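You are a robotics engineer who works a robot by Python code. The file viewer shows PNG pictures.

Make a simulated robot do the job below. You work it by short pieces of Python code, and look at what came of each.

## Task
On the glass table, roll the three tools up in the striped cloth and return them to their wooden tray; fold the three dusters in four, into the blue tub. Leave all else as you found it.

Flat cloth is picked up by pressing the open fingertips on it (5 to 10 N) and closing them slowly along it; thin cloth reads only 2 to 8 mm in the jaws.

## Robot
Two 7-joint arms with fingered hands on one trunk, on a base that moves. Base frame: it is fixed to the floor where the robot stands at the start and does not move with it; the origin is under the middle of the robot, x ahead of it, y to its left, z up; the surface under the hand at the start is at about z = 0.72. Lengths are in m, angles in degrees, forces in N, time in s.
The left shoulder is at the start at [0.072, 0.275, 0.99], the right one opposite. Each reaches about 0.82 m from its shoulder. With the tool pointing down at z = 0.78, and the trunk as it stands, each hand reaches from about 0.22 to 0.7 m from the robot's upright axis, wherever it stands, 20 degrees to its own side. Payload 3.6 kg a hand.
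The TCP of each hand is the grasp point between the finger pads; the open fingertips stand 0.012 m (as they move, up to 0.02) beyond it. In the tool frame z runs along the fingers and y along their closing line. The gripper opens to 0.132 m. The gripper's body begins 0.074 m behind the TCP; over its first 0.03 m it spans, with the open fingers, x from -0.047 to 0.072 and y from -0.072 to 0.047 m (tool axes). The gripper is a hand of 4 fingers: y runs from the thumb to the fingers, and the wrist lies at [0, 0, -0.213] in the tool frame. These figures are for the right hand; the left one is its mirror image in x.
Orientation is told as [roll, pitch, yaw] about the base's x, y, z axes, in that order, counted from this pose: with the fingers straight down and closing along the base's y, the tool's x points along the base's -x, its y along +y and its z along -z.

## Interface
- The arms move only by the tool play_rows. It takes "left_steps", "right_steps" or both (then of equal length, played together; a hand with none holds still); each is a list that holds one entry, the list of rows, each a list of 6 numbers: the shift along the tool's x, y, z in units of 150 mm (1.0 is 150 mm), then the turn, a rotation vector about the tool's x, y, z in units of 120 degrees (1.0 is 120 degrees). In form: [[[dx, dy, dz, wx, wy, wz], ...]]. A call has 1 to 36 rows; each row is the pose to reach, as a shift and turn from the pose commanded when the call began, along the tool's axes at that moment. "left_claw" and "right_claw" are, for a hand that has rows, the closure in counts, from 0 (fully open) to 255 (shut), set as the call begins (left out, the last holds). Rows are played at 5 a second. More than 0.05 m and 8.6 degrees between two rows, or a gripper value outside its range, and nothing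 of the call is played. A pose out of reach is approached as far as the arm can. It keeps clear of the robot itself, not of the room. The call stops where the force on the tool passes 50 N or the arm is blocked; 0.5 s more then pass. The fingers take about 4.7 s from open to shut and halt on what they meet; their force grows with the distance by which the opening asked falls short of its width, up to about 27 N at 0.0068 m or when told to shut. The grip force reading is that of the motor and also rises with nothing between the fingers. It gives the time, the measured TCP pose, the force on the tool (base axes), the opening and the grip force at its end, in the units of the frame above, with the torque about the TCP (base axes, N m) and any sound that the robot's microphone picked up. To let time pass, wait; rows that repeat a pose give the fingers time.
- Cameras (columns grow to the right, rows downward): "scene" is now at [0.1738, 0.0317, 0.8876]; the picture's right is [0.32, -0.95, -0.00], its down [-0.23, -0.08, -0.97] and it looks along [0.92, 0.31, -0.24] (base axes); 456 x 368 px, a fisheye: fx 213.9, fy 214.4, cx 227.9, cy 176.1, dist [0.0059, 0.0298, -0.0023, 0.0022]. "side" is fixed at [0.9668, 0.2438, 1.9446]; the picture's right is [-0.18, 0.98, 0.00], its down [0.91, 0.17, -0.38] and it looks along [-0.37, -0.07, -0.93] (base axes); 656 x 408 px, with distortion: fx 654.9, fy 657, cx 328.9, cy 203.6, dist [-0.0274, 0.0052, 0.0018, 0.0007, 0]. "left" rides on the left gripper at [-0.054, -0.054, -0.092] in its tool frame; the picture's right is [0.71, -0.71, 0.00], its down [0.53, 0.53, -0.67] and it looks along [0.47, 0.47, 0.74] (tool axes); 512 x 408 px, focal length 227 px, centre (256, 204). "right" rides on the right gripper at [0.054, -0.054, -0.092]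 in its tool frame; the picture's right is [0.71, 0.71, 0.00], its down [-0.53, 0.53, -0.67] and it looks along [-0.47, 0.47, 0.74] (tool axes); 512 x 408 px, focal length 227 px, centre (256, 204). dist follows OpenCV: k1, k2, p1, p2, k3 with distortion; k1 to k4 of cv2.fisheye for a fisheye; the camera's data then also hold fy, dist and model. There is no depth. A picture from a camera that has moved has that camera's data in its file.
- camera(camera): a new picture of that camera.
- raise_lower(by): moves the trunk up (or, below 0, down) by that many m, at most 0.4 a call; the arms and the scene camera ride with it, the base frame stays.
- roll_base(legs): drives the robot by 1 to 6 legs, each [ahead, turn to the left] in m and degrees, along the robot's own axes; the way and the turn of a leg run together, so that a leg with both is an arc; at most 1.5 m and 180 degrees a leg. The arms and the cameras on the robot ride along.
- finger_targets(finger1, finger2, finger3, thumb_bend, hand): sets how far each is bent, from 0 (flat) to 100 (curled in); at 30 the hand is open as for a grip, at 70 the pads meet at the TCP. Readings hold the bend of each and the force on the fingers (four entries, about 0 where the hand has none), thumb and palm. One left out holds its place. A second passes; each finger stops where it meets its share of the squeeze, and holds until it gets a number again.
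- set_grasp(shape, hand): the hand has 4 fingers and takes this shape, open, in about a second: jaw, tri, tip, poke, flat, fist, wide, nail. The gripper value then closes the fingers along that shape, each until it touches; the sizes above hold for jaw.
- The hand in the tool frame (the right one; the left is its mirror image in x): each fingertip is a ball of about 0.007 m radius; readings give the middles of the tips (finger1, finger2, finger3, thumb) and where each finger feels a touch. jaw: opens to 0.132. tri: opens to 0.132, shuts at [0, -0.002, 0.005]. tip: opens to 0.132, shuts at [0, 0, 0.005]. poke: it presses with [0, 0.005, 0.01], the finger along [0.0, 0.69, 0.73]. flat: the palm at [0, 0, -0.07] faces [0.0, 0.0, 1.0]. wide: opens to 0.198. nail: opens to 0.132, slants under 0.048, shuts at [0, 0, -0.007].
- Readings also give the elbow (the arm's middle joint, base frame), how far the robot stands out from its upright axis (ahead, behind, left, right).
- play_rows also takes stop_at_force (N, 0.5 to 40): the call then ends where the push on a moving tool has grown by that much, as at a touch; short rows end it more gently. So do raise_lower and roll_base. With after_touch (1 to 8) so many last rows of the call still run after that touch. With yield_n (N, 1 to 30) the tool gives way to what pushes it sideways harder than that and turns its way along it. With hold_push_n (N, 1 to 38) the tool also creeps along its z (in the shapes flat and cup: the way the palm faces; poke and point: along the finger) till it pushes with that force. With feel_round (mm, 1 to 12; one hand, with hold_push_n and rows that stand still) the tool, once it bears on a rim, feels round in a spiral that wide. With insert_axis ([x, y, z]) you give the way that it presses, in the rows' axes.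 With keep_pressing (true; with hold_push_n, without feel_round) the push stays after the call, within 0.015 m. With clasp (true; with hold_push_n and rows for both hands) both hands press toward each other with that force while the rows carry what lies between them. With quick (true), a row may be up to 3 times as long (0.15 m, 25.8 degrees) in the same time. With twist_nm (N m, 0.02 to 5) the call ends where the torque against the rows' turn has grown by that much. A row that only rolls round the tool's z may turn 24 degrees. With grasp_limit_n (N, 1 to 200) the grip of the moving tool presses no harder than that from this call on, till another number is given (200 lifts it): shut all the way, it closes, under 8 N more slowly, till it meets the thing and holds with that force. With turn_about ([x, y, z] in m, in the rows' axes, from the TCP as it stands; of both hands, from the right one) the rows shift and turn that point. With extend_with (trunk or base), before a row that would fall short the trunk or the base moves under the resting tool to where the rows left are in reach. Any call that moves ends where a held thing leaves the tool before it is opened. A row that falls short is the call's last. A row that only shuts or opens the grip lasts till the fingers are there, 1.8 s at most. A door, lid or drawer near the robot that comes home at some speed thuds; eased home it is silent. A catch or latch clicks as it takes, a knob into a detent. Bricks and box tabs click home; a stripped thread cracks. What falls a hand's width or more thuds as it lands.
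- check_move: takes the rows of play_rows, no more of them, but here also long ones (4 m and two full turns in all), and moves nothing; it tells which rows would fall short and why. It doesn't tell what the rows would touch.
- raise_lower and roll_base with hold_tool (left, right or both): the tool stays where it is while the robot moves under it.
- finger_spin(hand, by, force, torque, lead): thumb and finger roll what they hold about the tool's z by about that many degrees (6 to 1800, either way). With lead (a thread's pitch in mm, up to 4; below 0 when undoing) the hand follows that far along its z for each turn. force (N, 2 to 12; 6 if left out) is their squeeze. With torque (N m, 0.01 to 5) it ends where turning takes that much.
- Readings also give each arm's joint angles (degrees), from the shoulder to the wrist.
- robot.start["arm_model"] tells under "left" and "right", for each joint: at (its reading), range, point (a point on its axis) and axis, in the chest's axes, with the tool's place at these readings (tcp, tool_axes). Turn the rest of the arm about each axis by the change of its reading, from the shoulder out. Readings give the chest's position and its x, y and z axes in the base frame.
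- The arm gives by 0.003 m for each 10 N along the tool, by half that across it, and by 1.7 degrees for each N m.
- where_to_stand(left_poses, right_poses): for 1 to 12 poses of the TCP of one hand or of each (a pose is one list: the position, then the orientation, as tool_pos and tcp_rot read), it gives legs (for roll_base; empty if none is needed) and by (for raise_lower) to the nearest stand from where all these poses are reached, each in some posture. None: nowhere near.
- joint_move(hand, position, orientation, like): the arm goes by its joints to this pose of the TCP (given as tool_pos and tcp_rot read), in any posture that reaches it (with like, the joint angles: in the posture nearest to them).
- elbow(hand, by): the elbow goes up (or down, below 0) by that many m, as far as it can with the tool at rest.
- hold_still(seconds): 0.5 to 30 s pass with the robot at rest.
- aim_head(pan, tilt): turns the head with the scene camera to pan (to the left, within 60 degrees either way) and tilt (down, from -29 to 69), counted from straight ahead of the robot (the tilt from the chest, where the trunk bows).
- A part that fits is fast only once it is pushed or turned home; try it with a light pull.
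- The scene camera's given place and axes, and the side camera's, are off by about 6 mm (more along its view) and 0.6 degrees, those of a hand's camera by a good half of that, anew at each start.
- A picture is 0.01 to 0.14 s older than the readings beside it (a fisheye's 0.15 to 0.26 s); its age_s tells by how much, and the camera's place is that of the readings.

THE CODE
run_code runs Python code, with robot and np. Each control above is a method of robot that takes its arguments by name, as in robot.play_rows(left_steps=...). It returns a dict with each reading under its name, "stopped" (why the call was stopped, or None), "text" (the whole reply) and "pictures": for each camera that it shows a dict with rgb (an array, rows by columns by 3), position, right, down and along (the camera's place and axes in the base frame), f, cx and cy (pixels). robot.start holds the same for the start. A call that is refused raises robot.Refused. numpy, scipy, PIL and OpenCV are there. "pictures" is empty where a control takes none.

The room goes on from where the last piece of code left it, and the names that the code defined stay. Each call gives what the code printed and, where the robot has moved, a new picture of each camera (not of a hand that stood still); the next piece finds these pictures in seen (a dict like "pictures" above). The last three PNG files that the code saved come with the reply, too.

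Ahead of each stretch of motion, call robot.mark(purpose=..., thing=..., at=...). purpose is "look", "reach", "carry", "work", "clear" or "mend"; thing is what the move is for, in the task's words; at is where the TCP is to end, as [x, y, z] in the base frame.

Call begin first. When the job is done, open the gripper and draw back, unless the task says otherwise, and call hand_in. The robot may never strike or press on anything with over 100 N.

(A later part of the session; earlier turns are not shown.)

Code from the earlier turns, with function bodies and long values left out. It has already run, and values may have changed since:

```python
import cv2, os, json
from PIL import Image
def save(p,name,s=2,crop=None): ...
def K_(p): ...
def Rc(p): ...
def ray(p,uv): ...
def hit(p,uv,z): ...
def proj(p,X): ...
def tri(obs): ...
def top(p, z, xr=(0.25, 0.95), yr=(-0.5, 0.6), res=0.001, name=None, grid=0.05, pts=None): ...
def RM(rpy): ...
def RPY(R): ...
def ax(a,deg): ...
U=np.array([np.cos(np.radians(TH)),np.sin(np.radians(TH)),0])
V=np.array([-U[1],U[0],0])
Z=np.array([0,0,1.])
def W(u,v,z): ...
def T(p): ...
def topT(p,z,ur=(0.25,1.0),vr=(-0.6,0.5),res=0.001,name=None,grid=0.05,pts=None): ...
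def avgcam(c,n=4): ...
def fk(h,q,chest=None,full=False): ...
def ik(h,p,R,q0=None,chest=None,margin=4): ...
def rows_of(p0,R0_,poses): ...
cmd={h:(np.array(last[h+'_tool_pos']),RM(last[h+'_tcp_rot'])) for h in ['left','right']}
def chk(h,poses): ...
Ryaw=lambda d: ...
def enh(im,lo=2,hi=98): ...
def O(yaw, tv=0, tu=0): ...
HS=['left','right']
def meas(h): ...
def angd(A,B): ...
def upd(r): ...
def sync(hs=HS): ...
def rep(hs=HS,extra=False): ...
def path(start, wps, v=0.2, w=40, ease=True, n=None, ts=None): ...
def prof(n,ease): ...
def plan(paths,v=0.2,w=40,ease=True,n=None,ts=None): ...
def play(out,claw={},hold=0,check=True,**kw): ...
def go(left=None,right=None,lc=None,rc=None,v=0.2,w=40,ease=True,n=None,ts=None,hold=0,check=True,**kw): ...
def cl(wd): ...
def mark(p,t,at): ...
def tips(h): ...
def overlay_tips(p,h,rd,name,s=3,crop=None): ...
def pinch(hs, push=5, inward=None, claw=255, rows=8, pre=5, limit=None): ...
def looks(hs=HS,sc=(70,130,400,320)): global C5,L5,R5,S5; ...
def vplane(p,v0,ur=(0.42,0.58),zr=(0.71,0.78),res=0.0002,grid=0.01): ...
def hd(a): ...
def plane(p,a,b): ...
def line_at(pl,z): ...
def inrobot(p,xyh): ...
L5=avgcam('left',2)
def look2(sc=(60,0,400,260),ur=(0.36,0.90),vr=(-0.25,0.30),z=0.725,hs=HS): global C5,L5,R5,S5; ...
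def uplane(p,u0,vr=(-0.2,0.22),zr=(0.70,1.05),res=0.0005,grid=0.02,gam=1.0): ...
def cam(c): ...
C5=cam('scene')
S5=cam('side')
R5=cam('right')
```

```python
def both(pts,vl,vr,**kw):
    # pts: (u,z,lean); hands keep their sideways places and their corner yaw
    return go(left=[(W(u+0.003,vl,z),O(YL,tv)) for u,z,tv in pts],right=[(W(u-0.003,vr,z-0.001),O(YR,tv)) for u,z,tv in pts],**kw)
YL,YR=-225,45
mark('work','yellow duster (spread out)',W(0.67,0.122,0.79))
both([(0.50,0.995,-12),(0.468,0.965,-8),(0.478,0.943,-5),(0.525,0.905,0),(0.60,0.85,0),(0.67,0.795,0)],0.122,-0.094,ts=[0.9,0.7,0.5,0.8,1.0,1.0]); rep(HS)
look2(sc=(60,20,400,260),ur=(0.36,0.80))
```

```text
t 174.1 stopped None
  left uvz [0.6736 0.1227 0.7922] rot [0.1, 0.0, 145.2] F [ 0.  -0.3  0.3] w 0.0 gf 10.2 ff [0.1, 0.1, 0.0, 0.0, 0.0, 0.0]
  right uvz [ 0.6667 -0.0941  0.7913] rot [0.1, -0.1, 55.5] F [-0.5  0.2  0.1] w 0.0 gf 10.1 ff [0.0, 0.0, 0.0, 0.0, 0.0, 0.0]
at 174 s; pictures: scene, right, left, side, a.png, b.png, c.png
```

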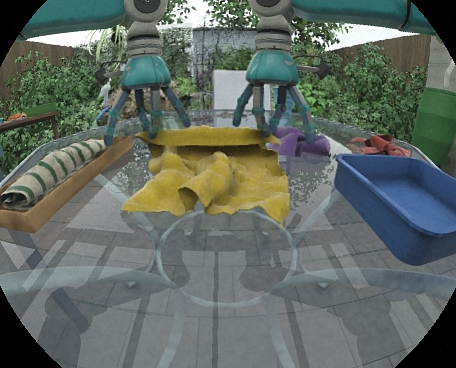

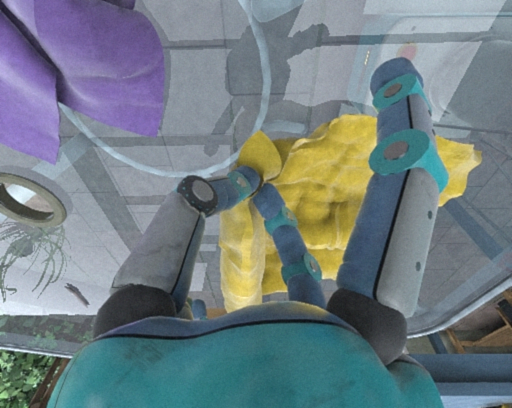

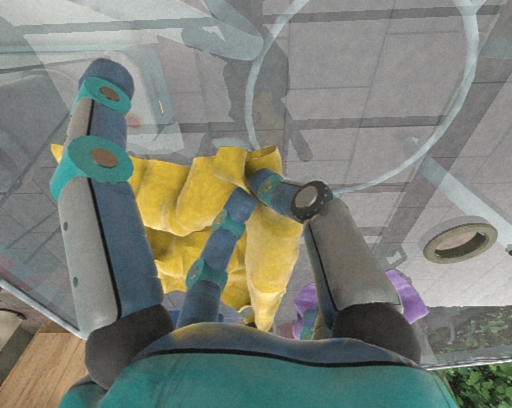

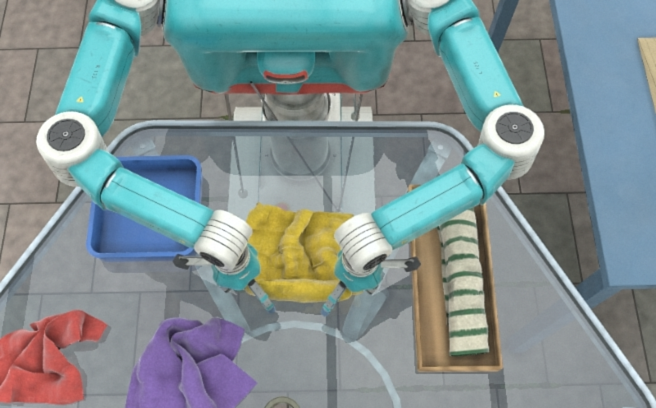

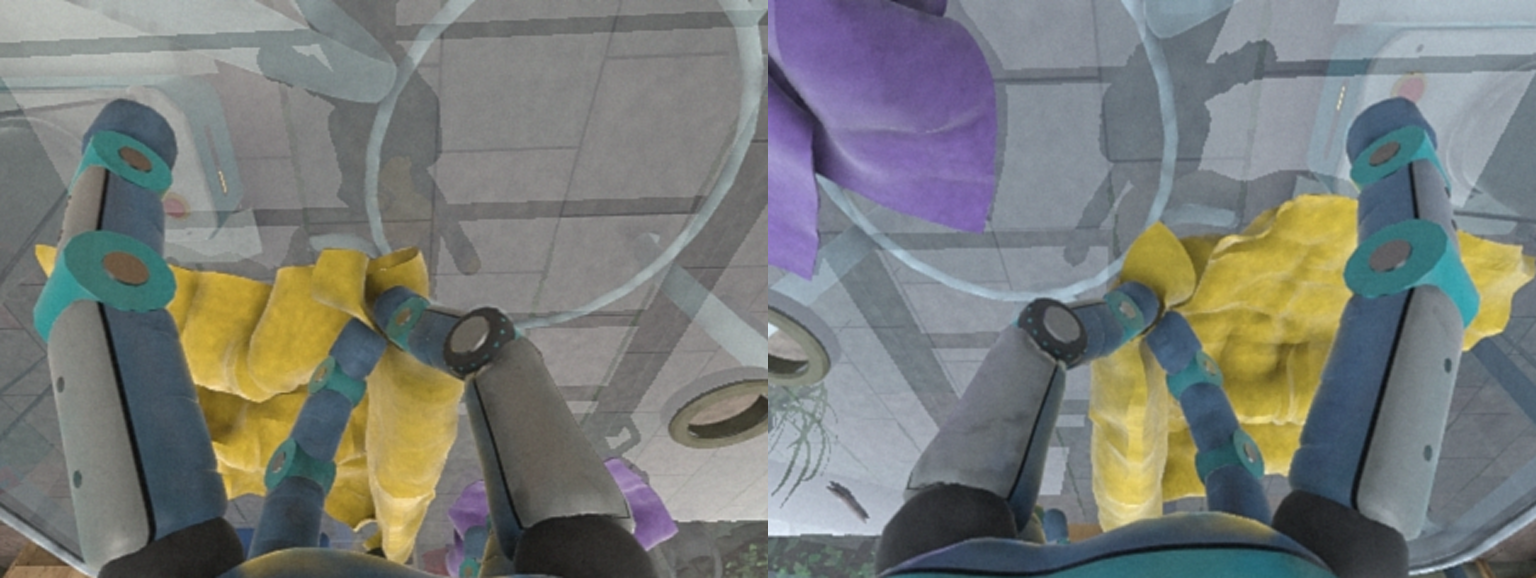

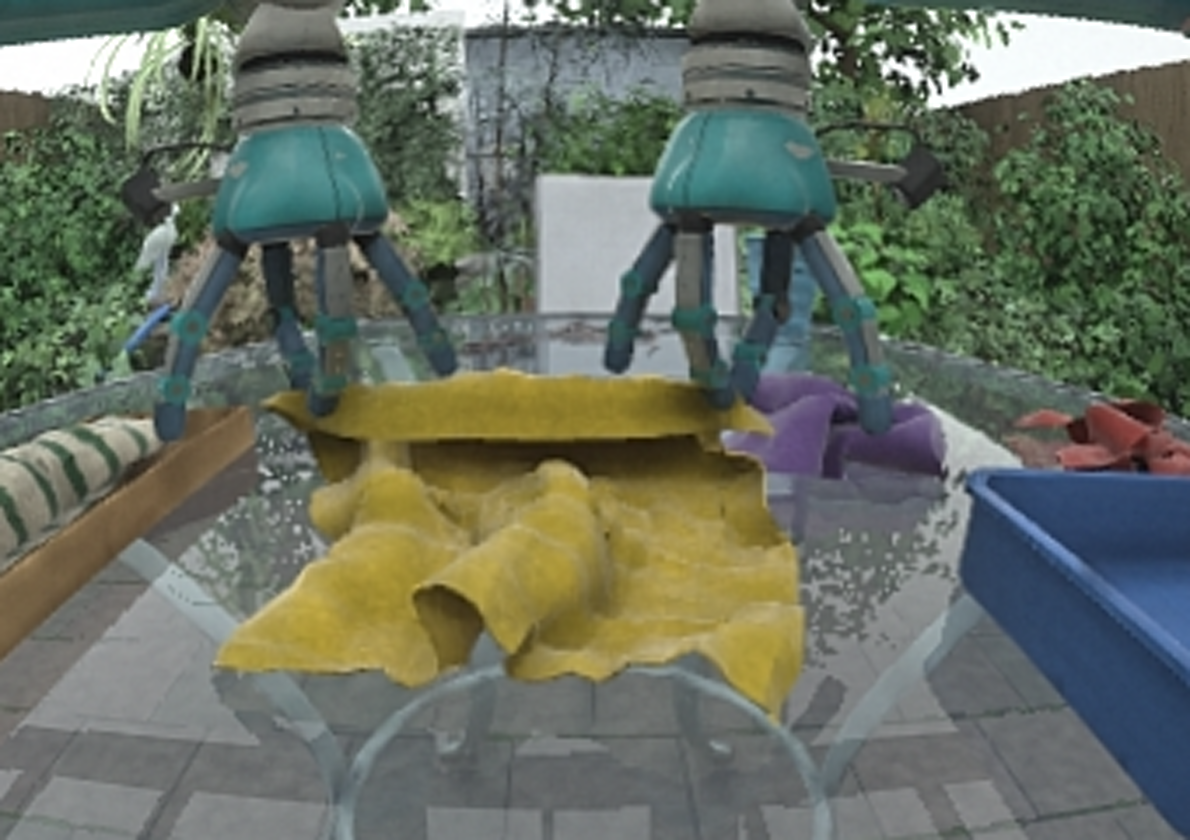

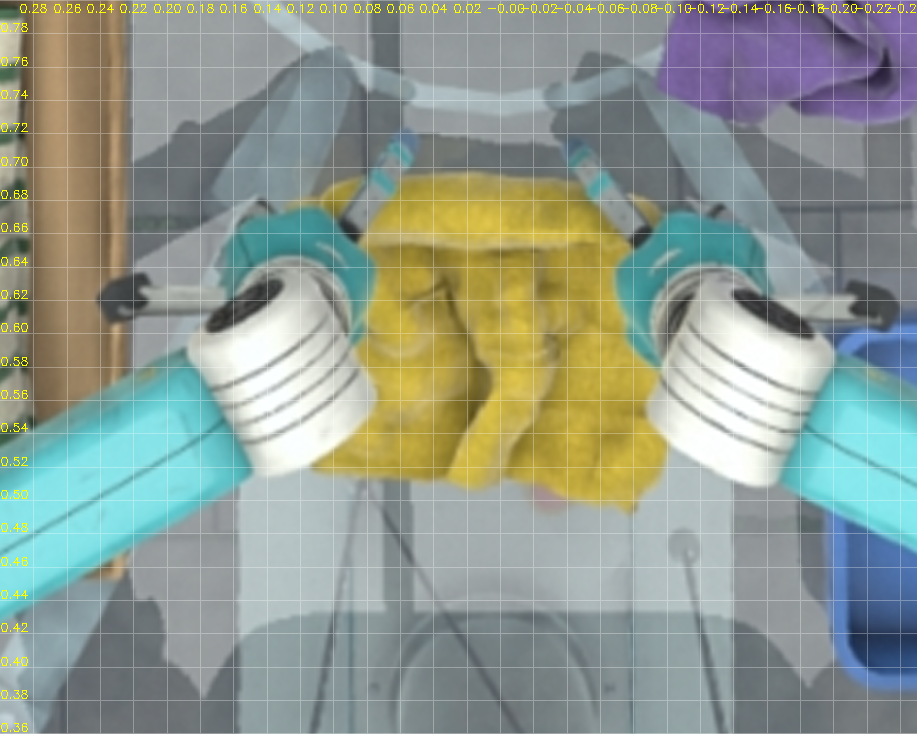

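```python
print(T(hit(C5,(60+218/3.5,20+663/3.5),0.723)),T(hit(C5,(60+778/3.5,20+720/3.5),0.723)))
mark('work','yellow duster (first fold)',W(0.545,0.10,0.745))
both([(0.64,0.805,0),(0.60,0.795,0),(0.565,0.775,0)],0.118,-0.088,v=0.06); rep(HS)
look2(sc=(60,60,400,280),ur=(0.40,0.74))
topT(C5,0.723,ur=(0.42,0.66),vr=(-0.16,0.2),res=0.0004,name='b.png',grid=0.02)
```

```text
[0.52477772 0.12293535 0.723     ] [ 0.49728201 -0.07635815  0.723     ]
t 176.5 stopped None
  left uvz [0.5677 0.1181 0.7728] rot [0.3, -0.1, 145.2] F [0.  0.  0.4] w 0.0 gf 10.6 ff [0.0, 0.1, 0.1, 0.1, 0.1, 0.0]
  right uvz [ 0.5615 -0.0882  0.7711] rot [0.0, -0.1, 55.4] F [ 0.1 -0.3  0.5] w 0.0 gf 10.5 ff [0.0, 0.0, 0.0, 0.1, 0.0, 0.0]
at 177 s; pictures: scene, right, left, side, a.png, c.png, b.png
```

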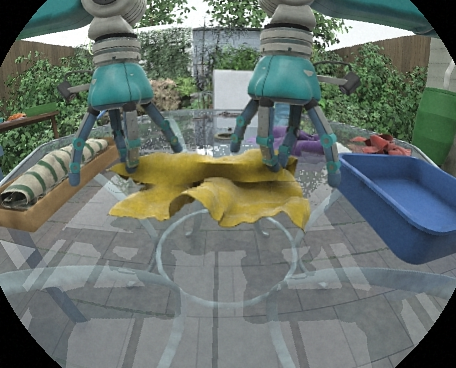

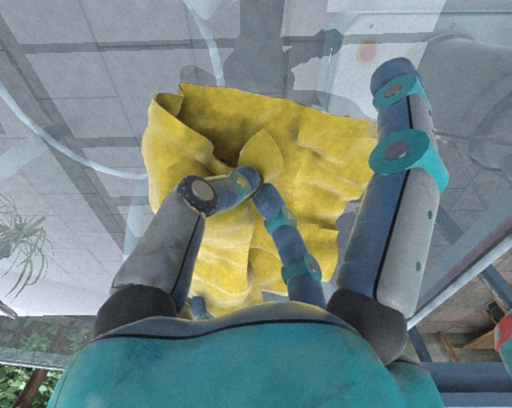

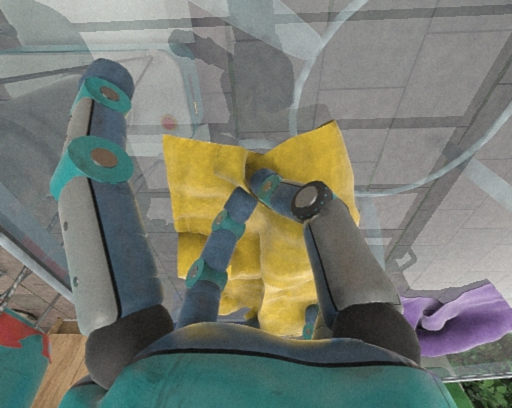

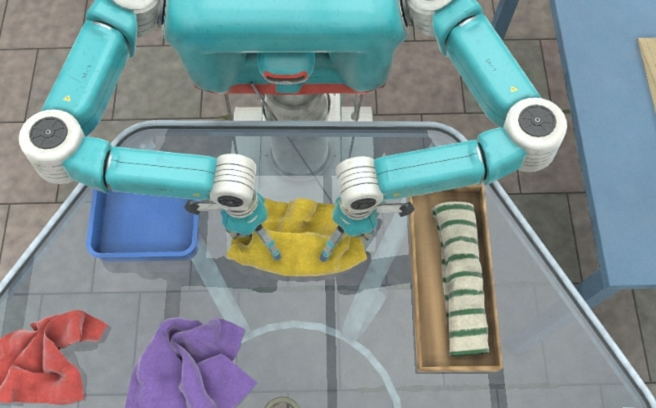

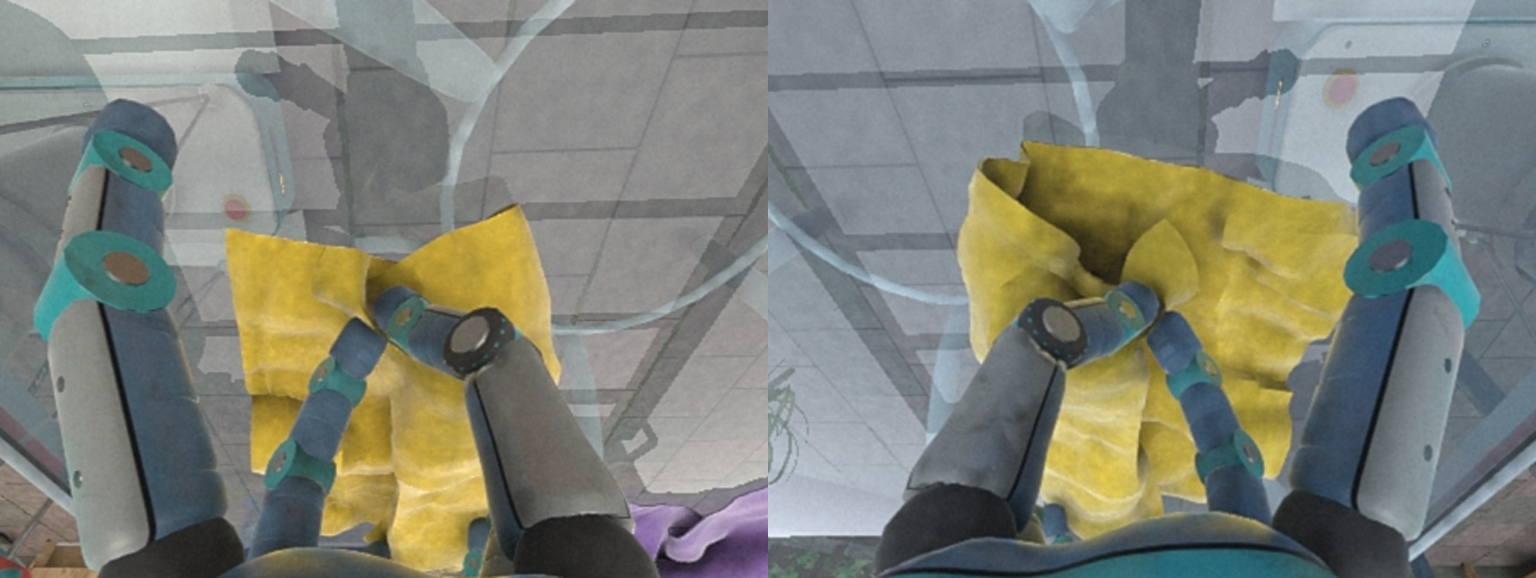

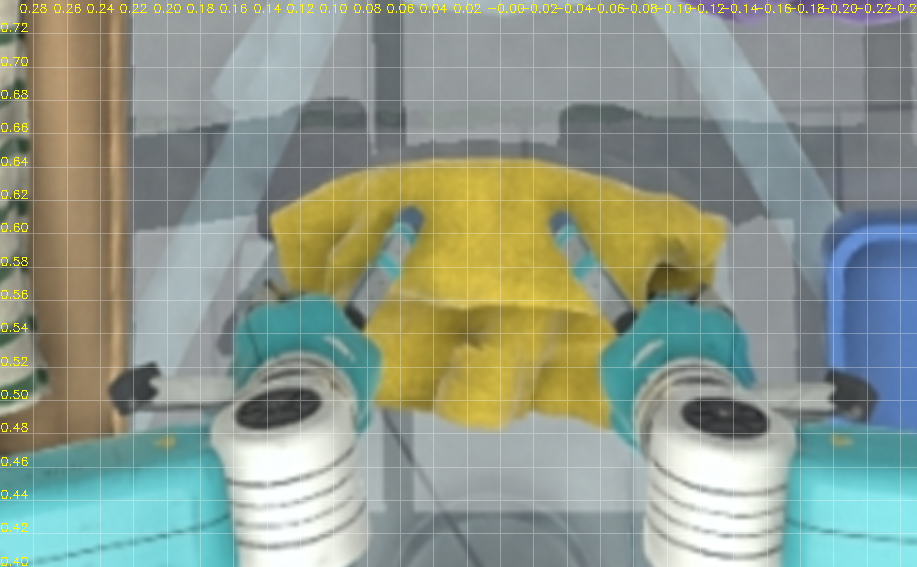

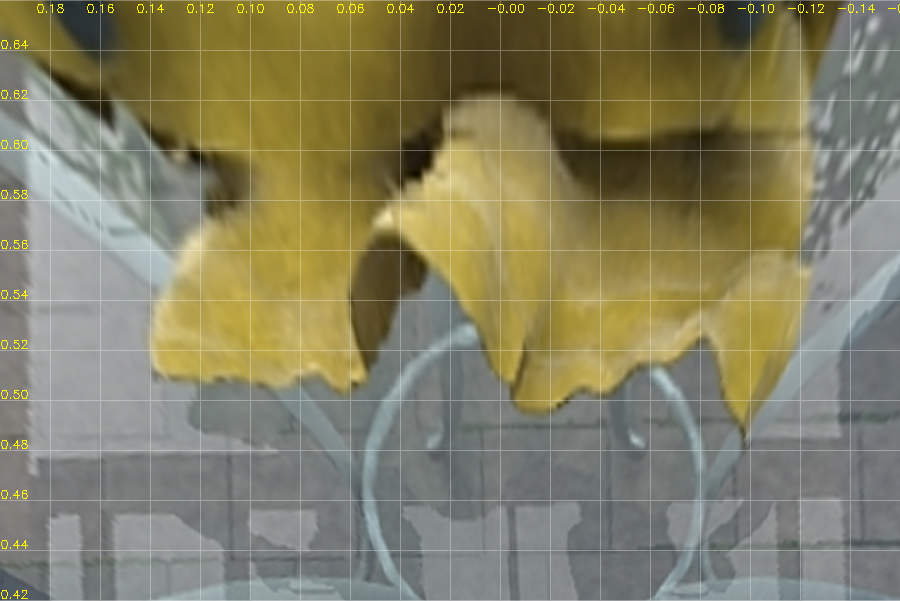

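```python
topT(L5,0.724,ur=(0.45,0.66),vr=(-0.02,0.19),res=0.0003,name='a.png',grid=0.01,pts=tips('left'))
topT(R5,0.721,ur=(0.45,0.66),vr=(-0.17,0.04),res=0.0003,name='b.png',grid=0.01,pts=tips('right'))
```

```text
at 177 s; pictures: a.png, b.png
```

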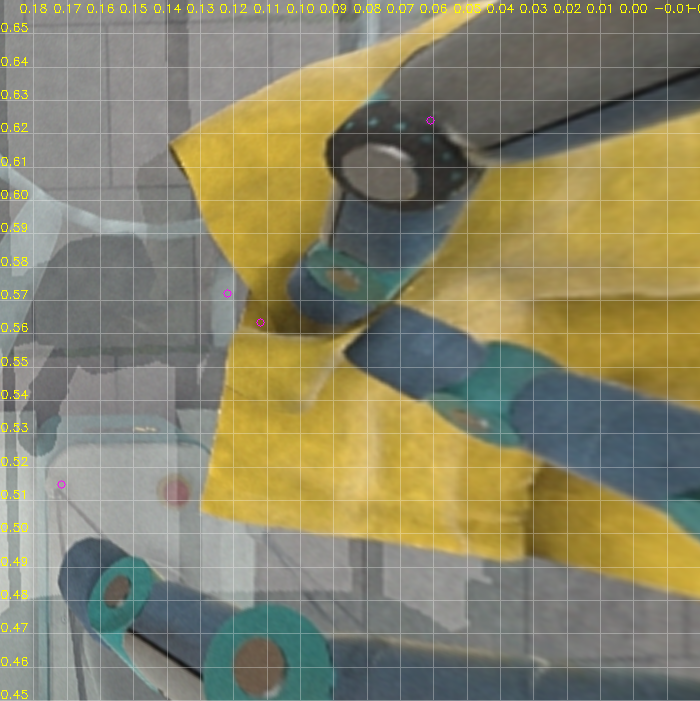

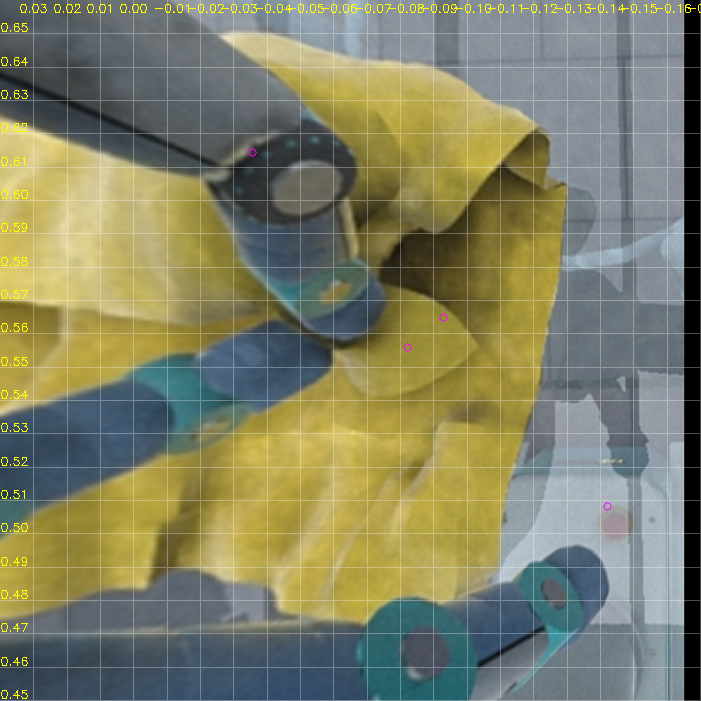

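```python
import inspect
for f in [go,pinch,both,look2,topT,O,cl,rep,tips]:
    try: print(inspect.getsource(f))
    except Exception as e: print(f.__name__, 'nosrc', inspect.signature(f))
look2(2,(0.38,0.72),(-0.22,0.22),0.725,HS)
```

```text
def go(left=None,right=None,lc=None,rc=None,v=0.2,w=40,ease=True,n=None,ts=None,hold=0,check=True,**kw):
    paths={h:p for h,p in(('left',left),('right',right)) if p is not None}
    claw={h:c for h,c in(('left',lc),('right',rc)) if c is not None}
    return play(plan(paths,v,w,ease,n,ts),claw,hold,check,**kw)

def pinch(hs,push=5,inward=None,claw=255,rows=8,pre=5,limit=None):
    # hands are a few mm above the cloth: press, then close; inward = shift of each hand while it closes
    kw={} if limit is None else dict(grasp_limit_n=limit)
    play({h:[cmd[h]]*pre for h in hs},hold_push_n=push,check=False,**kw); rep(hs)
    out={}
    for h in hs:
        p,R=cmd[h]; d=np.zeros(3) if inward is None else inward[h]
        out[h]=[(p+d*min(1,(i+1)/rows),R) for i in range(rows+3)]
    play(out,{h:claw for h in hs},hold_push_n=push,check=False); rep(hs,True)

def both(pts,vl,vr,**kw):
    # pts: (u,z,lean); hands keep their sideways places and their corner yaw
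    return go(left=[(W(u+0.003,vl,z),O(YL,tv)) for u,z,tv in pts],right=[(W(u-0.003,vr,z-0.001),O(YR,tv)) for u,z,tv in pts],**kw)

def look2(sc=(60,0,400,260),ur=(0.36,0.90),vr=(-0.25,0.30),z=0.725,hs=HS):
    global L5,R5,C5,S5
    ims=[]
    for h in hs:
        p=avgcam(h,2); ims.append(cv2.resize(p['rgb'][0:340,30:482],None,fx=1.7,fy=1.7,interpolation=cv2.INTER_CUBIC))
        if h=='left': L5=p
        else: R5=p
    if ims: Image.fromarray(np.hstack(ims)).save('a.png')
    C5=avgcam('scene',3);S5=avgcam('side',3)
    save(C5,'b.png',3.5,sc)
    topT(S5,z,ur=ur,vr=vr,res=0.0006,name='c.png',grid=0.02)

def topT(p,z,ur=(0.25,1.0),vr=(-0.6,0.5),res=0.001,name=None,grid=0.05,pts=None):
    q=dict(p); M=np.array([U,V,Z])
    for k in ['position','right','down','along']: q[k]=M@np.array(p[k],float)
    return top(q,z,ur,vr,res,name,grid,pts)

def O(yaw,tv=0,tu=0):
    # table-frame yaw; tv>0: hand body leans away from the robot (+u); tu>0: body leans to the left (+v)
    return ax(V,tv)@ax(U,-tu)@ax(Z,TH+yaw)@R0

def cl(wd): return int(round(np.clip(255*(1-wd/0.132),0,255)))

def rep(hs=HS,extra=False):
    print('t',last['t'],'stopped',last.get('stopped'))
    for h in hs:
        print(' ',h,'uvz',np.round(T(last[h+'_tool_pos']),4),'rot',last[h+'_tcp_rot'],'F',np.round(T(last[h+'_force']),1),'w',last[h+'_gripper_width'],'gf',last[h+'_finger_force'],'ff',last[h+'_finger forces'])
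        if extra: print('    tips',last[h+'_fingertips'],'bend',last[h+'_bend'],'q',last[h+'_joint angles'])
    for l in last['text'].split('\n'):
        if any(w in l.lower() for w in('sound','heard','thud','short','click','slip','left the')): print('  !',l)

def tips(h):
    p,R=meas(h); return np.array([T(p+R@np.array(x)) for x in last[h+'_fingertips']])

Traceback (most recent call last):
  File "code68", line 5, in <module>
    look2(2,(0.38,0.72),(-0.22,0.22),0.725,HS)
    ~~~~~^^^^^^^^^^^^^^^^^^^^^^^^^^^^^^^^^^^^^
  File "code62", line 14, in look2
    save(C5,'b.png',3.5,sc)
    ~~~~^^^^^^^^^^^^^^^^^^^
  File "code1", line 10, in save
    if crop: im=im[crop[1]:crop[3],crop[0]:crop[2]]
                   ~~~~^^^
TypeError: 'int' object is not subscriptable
at 177 s; pictures: a.png
```

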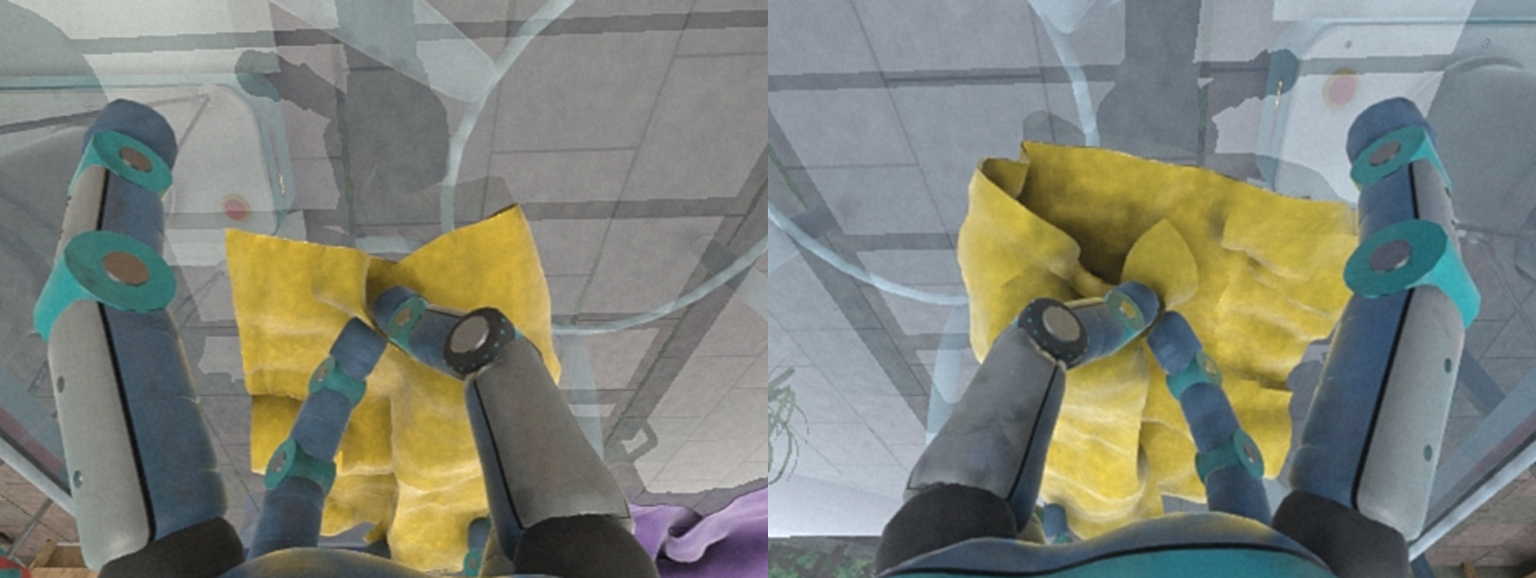

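```python
look2(ur=(0.38,0.76),vr=(-0.25,0.25)); rep(HS,True)
```

```text
t 176.5 stopped None
  left uvz [0.5677 0.1181 0.7728] rot [0.3, -0.1, 145.2] F [0.  0.  0.4] w 0.0 gf 10.6 ff [0.0, 0.1, 0.1, 0.1, 0.1, 0.0]
    tips [[-0.0754, -0.0004, 0.0039], [0.0011, 0.0073, 0.0064], [0.0801, 0.0001, 0.0027], [0.0002, -0.0058, 0.0061]] bend [28.0, 69.0, 23.0, 70.0] q [92.1, 50.2, -75.5, 110.8, 93.1, -85.5, -55.6]
  right uvz [ 0.5615 -0.0882  0.7711] rot [0.0, -0.1, 55.4] F [ 0.1 -0.3  0.5] w 0.0 gf 10.5 ff [0.0, 0.0, 0.0, 0.1, 0.0, 0.0]
    tips [[0.0759, -0.0004, 0.0041], [-0.0003, 0.0084, 0.0058], [-0.0745, -0.0003, 0.0035], [0.0008, -0.0058, 0.0065]] bend [28.0, 69.0, 28.0, 70.0] q [95.3, 40.2, -76.8, 106.1, 92.6, -85.3, -49.4]
at 177 s; pictures: a.png, b.png, c.png
```

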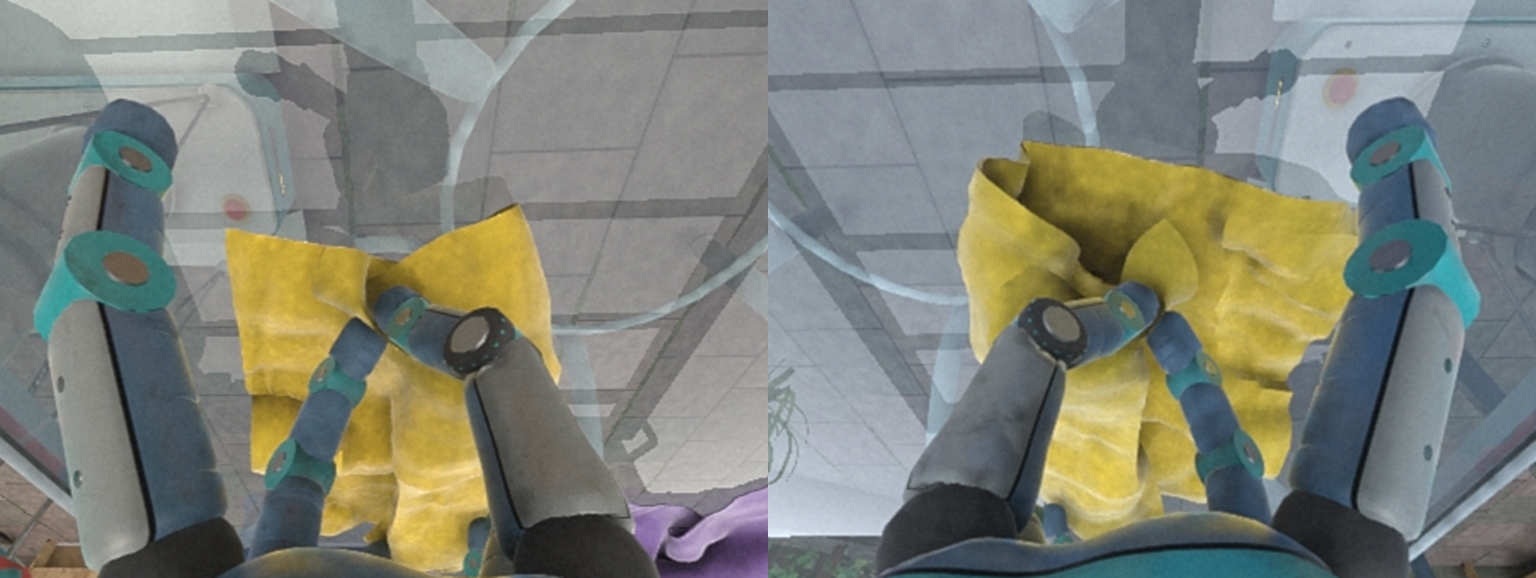

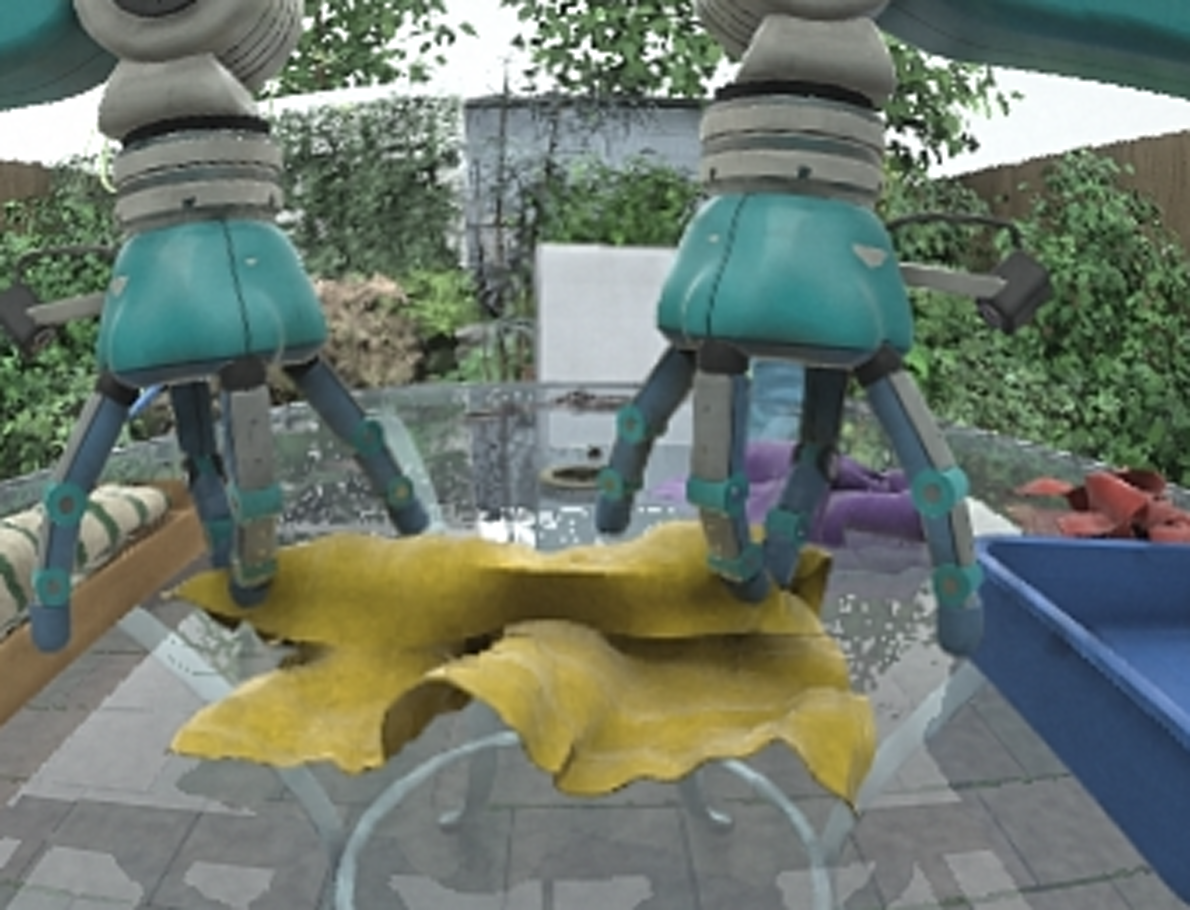

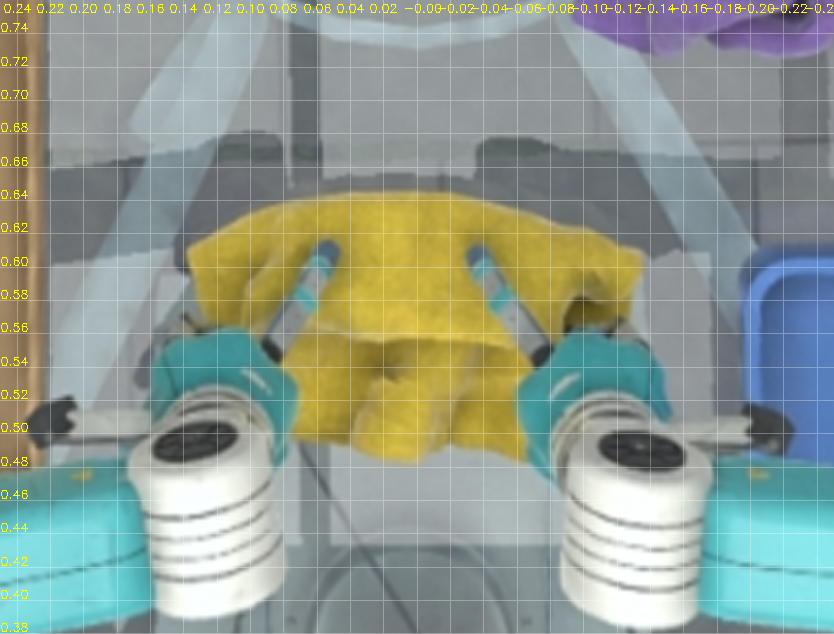

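```python
print('C',T(hit(C5,(108.6,213.7),0.722)),'D',T(hit(C5,(304.3,231.4),0.722)))
mark('work','yellow duster',W(0.515,0.012,0.742))
go(left=[(W(0.545,0.112,0.768),O(-228)),(W(0.529,0.108,0.746),O(-231))],right=[(W(0.522,-0.086,0.765),O(42)),(W(0.500,-0.085,0.743),O(39))],v=0.07)
rep(HS); look2(ur=(0.38,0.76),vr=(-0.25,0.25))
```

```text
C [0.5125046  0.13793746 0.722     ] D [ 0.48478685 -0.09888519  0.722     ]
t 178.9 stopped None
  left uvz [0.5291 0.1083 0.7447] rot [0.1, -0.1, 139.3] F [ 0.1 -0.   0.3] w 0.0 gf 10.0 ff [0.0, 0.0, 0.0, 0.0, 0.1, 0.1]
  right uvz [ 0.5008 -0.0849  0.7396] rot [0.0, -0.1, 49.1] F [ 0.1 -0.   0.3] w 0.0 gf 9.9 ff [0.1, 0.0, 0.1, 0.0, 0.0, 0.0]
at 179 s; pictures: scene, right, left, side, a.png, b.png, c.png
```

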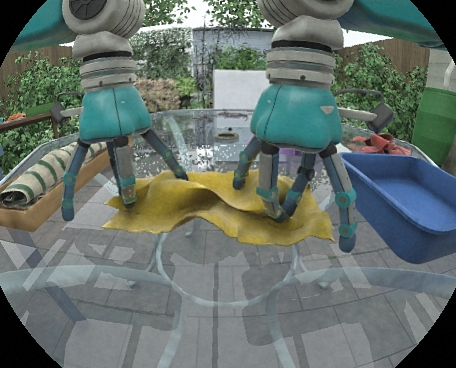

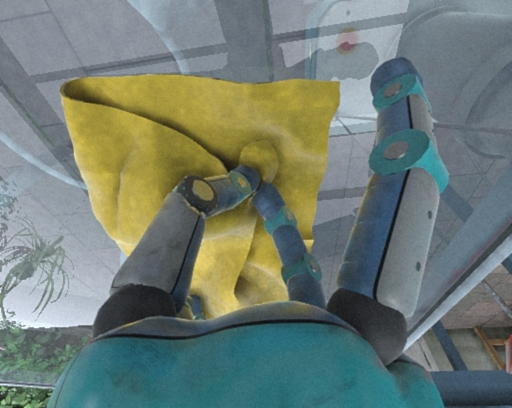

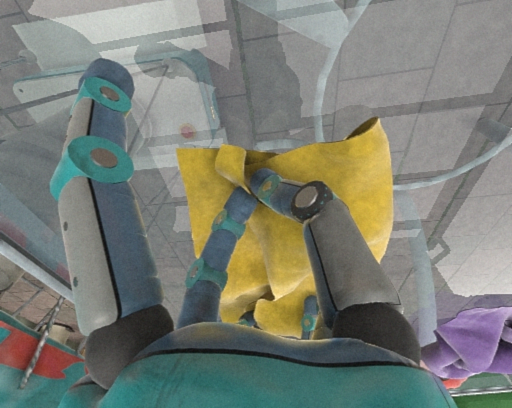

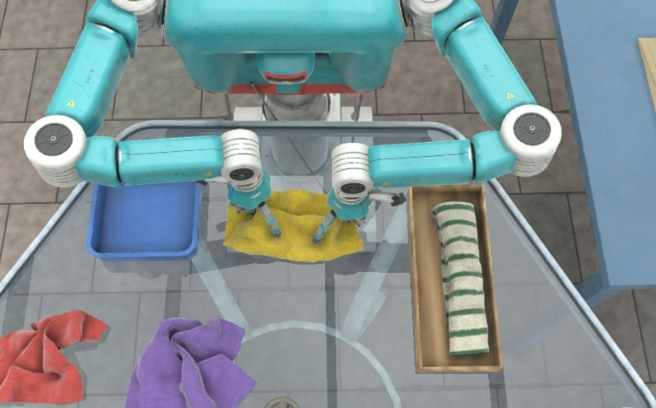

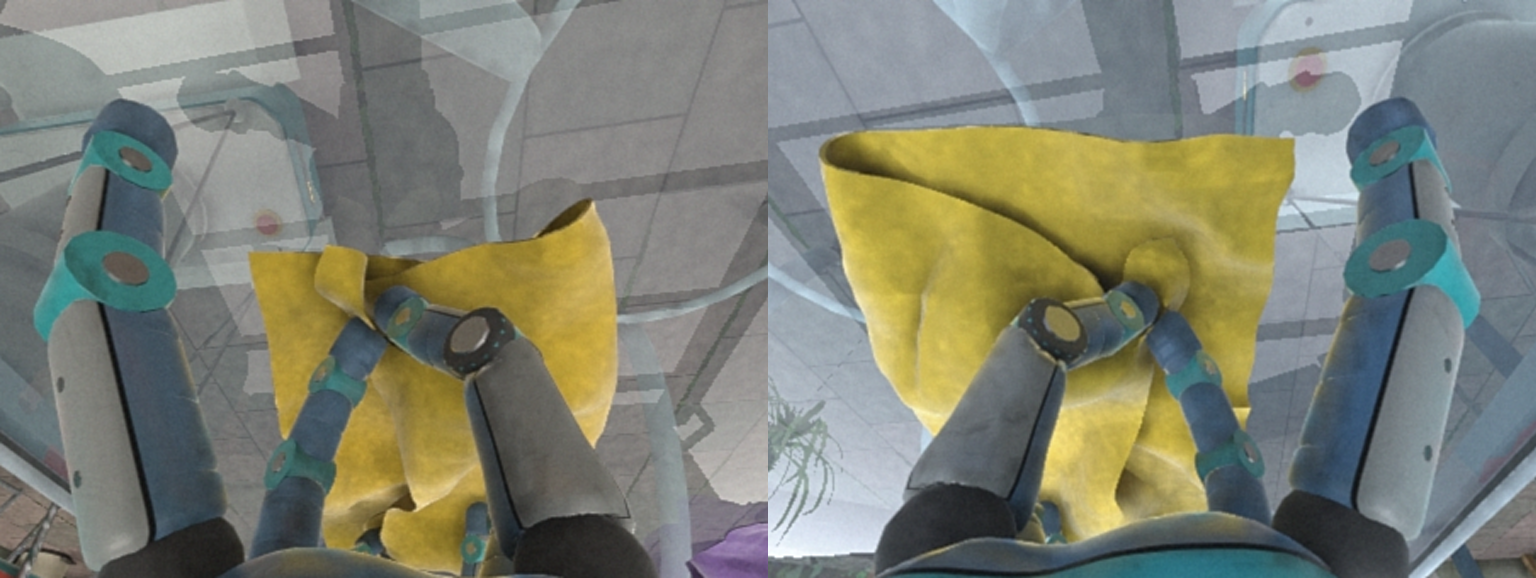

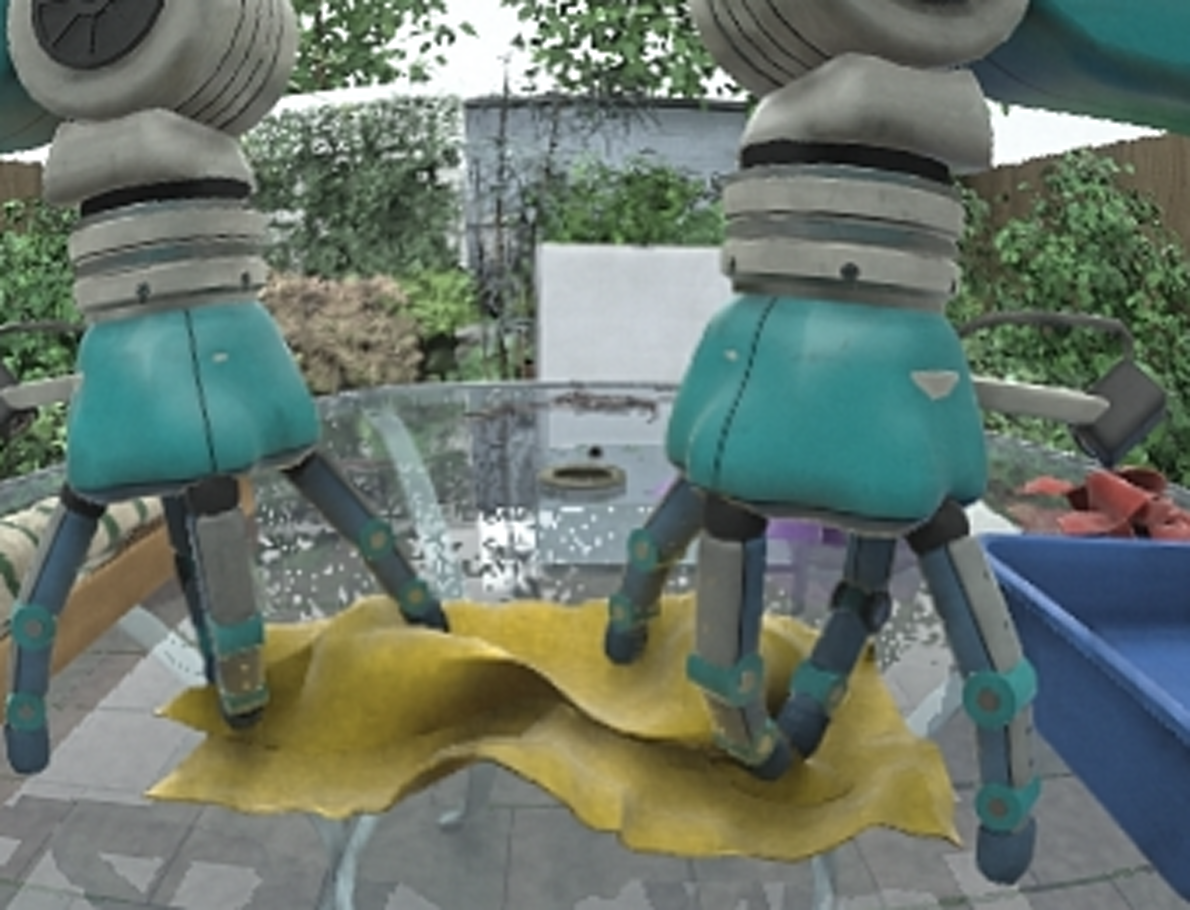

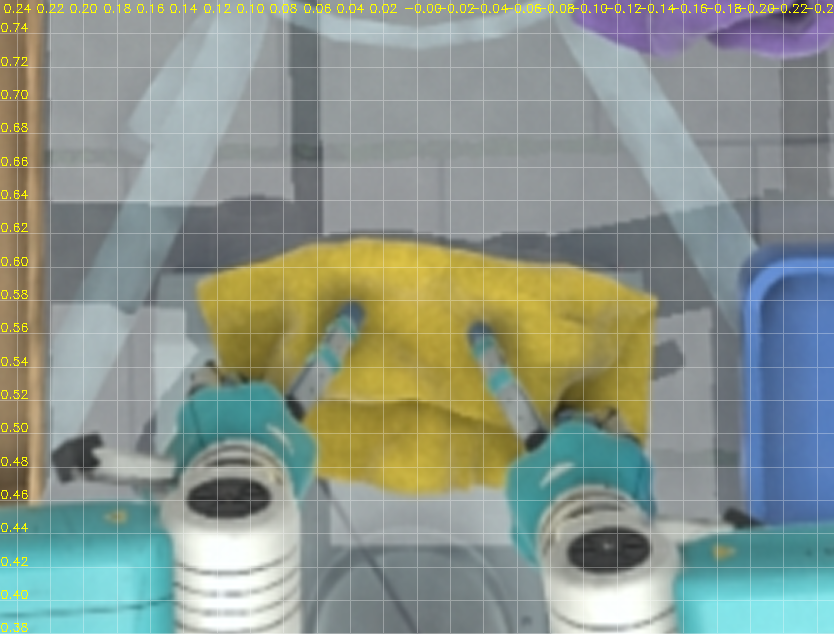

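```python
print('C left',T(hit(L5,(177,148),0.723)),'scene',T(hit(C5,(146/3.5+60,795/3.5),0.722)))
print('D right',T(hit(R5,(340,81),0.720)),'scene',T(hit(C5,(958/3.5+60,843/3.5),0.722)))
print('fold end L',T(hit(L5,(379,118),0.73)),'R',T(hit(R5,(61,88),0.727)))
print('tipL',T(hit(L5,(222,146),0.738)), 'tipR',T(hit(R5,(268,140),0.728)))
a=topT(L5,0.723,ur=(0.42,0.66),vr=(-0.02,0.20),res=0.0004,name='a.png',grid=0.02)
b=topT(R5,0.720,ur=(0.42,0.66),vr=(-0.20,0.02),res=0.0004,name='b.png',grid=0.02)
print(tips('left'),tips('right'))
```

```text
C left [0.48799153 0.12949693 0.723     ] scene [0.48363471 0.13253933 0.722     ]
D right [ 0.45752587 -0.13028481  0.72      ] scene [ 0.46490194 -0.12678565  0.722     ]
fold end L [0.59107632 0.13795074 0.73      ] R [ 0.57701379 -0.14258019  0.727     ]
tipL [0.51631609 0.13561681 0.738     ] tipR [ 0.49146821 -0.1097351   0.728     ]
[[0.4820892  0.16719105 0.74093091]
 [0.52412972 0.10282087 0.73831084]
 [0.57935113 0.04586013 0.74186038]
 [0.53376023 0.11174754 0.73858955]] [[ 0.44182264 -0.13266257  0.73536754]
 [ 0.49579152 -0.07814951  0.73380053]
 [ 0.55913585 -0.03854883  0.73623003]
 [ 0.50381245 -0.08991863  0.73309861]]
at 179 s; pictures: a.png, b.png
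```

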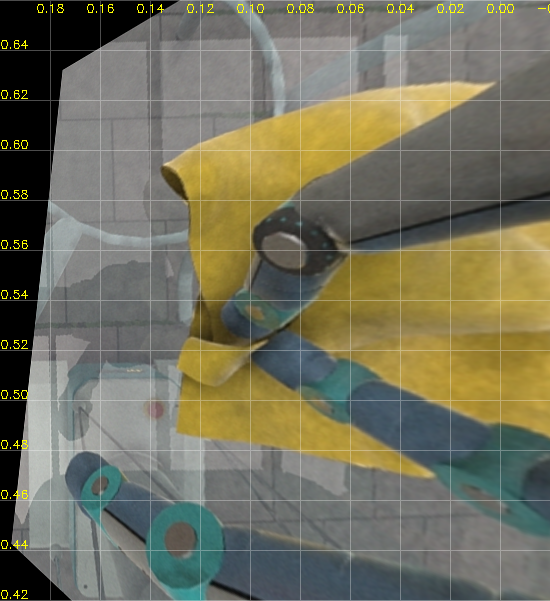

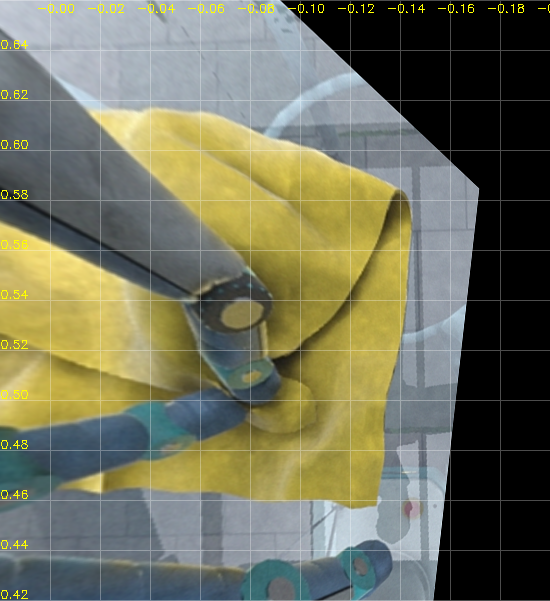

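```python
mark('work','yellow duster',W(0.529,0.108,0.734))
play({'left':[cmd['left']]*6},hold_push_n=4,keep_pressing=True,check=False); rep(['left'])
mark('work','yellow duster',W(0.475,-0.101,0.738))
go(right=[(W(0.492,-0.091,0.755),O(40)),(W(0.474,-0.100,0.752),O(40)),(W(0.471,-0.101,0.742),O(40))],v=0.06)
rep(HS); look2(ur=(0.38,0.76),vr=(-0.25,0.25))
```

```text
t 180.5 stopped None
  left uvz [0.5289 0.1086 0.7364] rot [0.1, -0.1, 139.3] F [0.1 0.1 1.2] w 0.0 gf 9.6 ff [0.0, 0.1, 0.1, 0.0, 0.0, 0.0]
t 181.7 stopped None
  left uvz [0.529  0.1082 0.736 ] rot [0.1, 0.0, 139.2] F [ 0.  -0.5  3.4] w 0.0 gf 10.2 ff [0.1, 0.0, 0.0, 0.0, 0.0, 0.0]
  right uvz [ 0.4715 -0.1006  0.739 ] rot [0.0, -0.1, 50.1] F [0.1 0.7 0.6] w 0.0 gf 10.2 ff [0.1, 0.0, 0.1, 0.0, 0.0, 0.0]
at 182 s; pictures: scene, right, left, side, a.png, b.png, c.png
```

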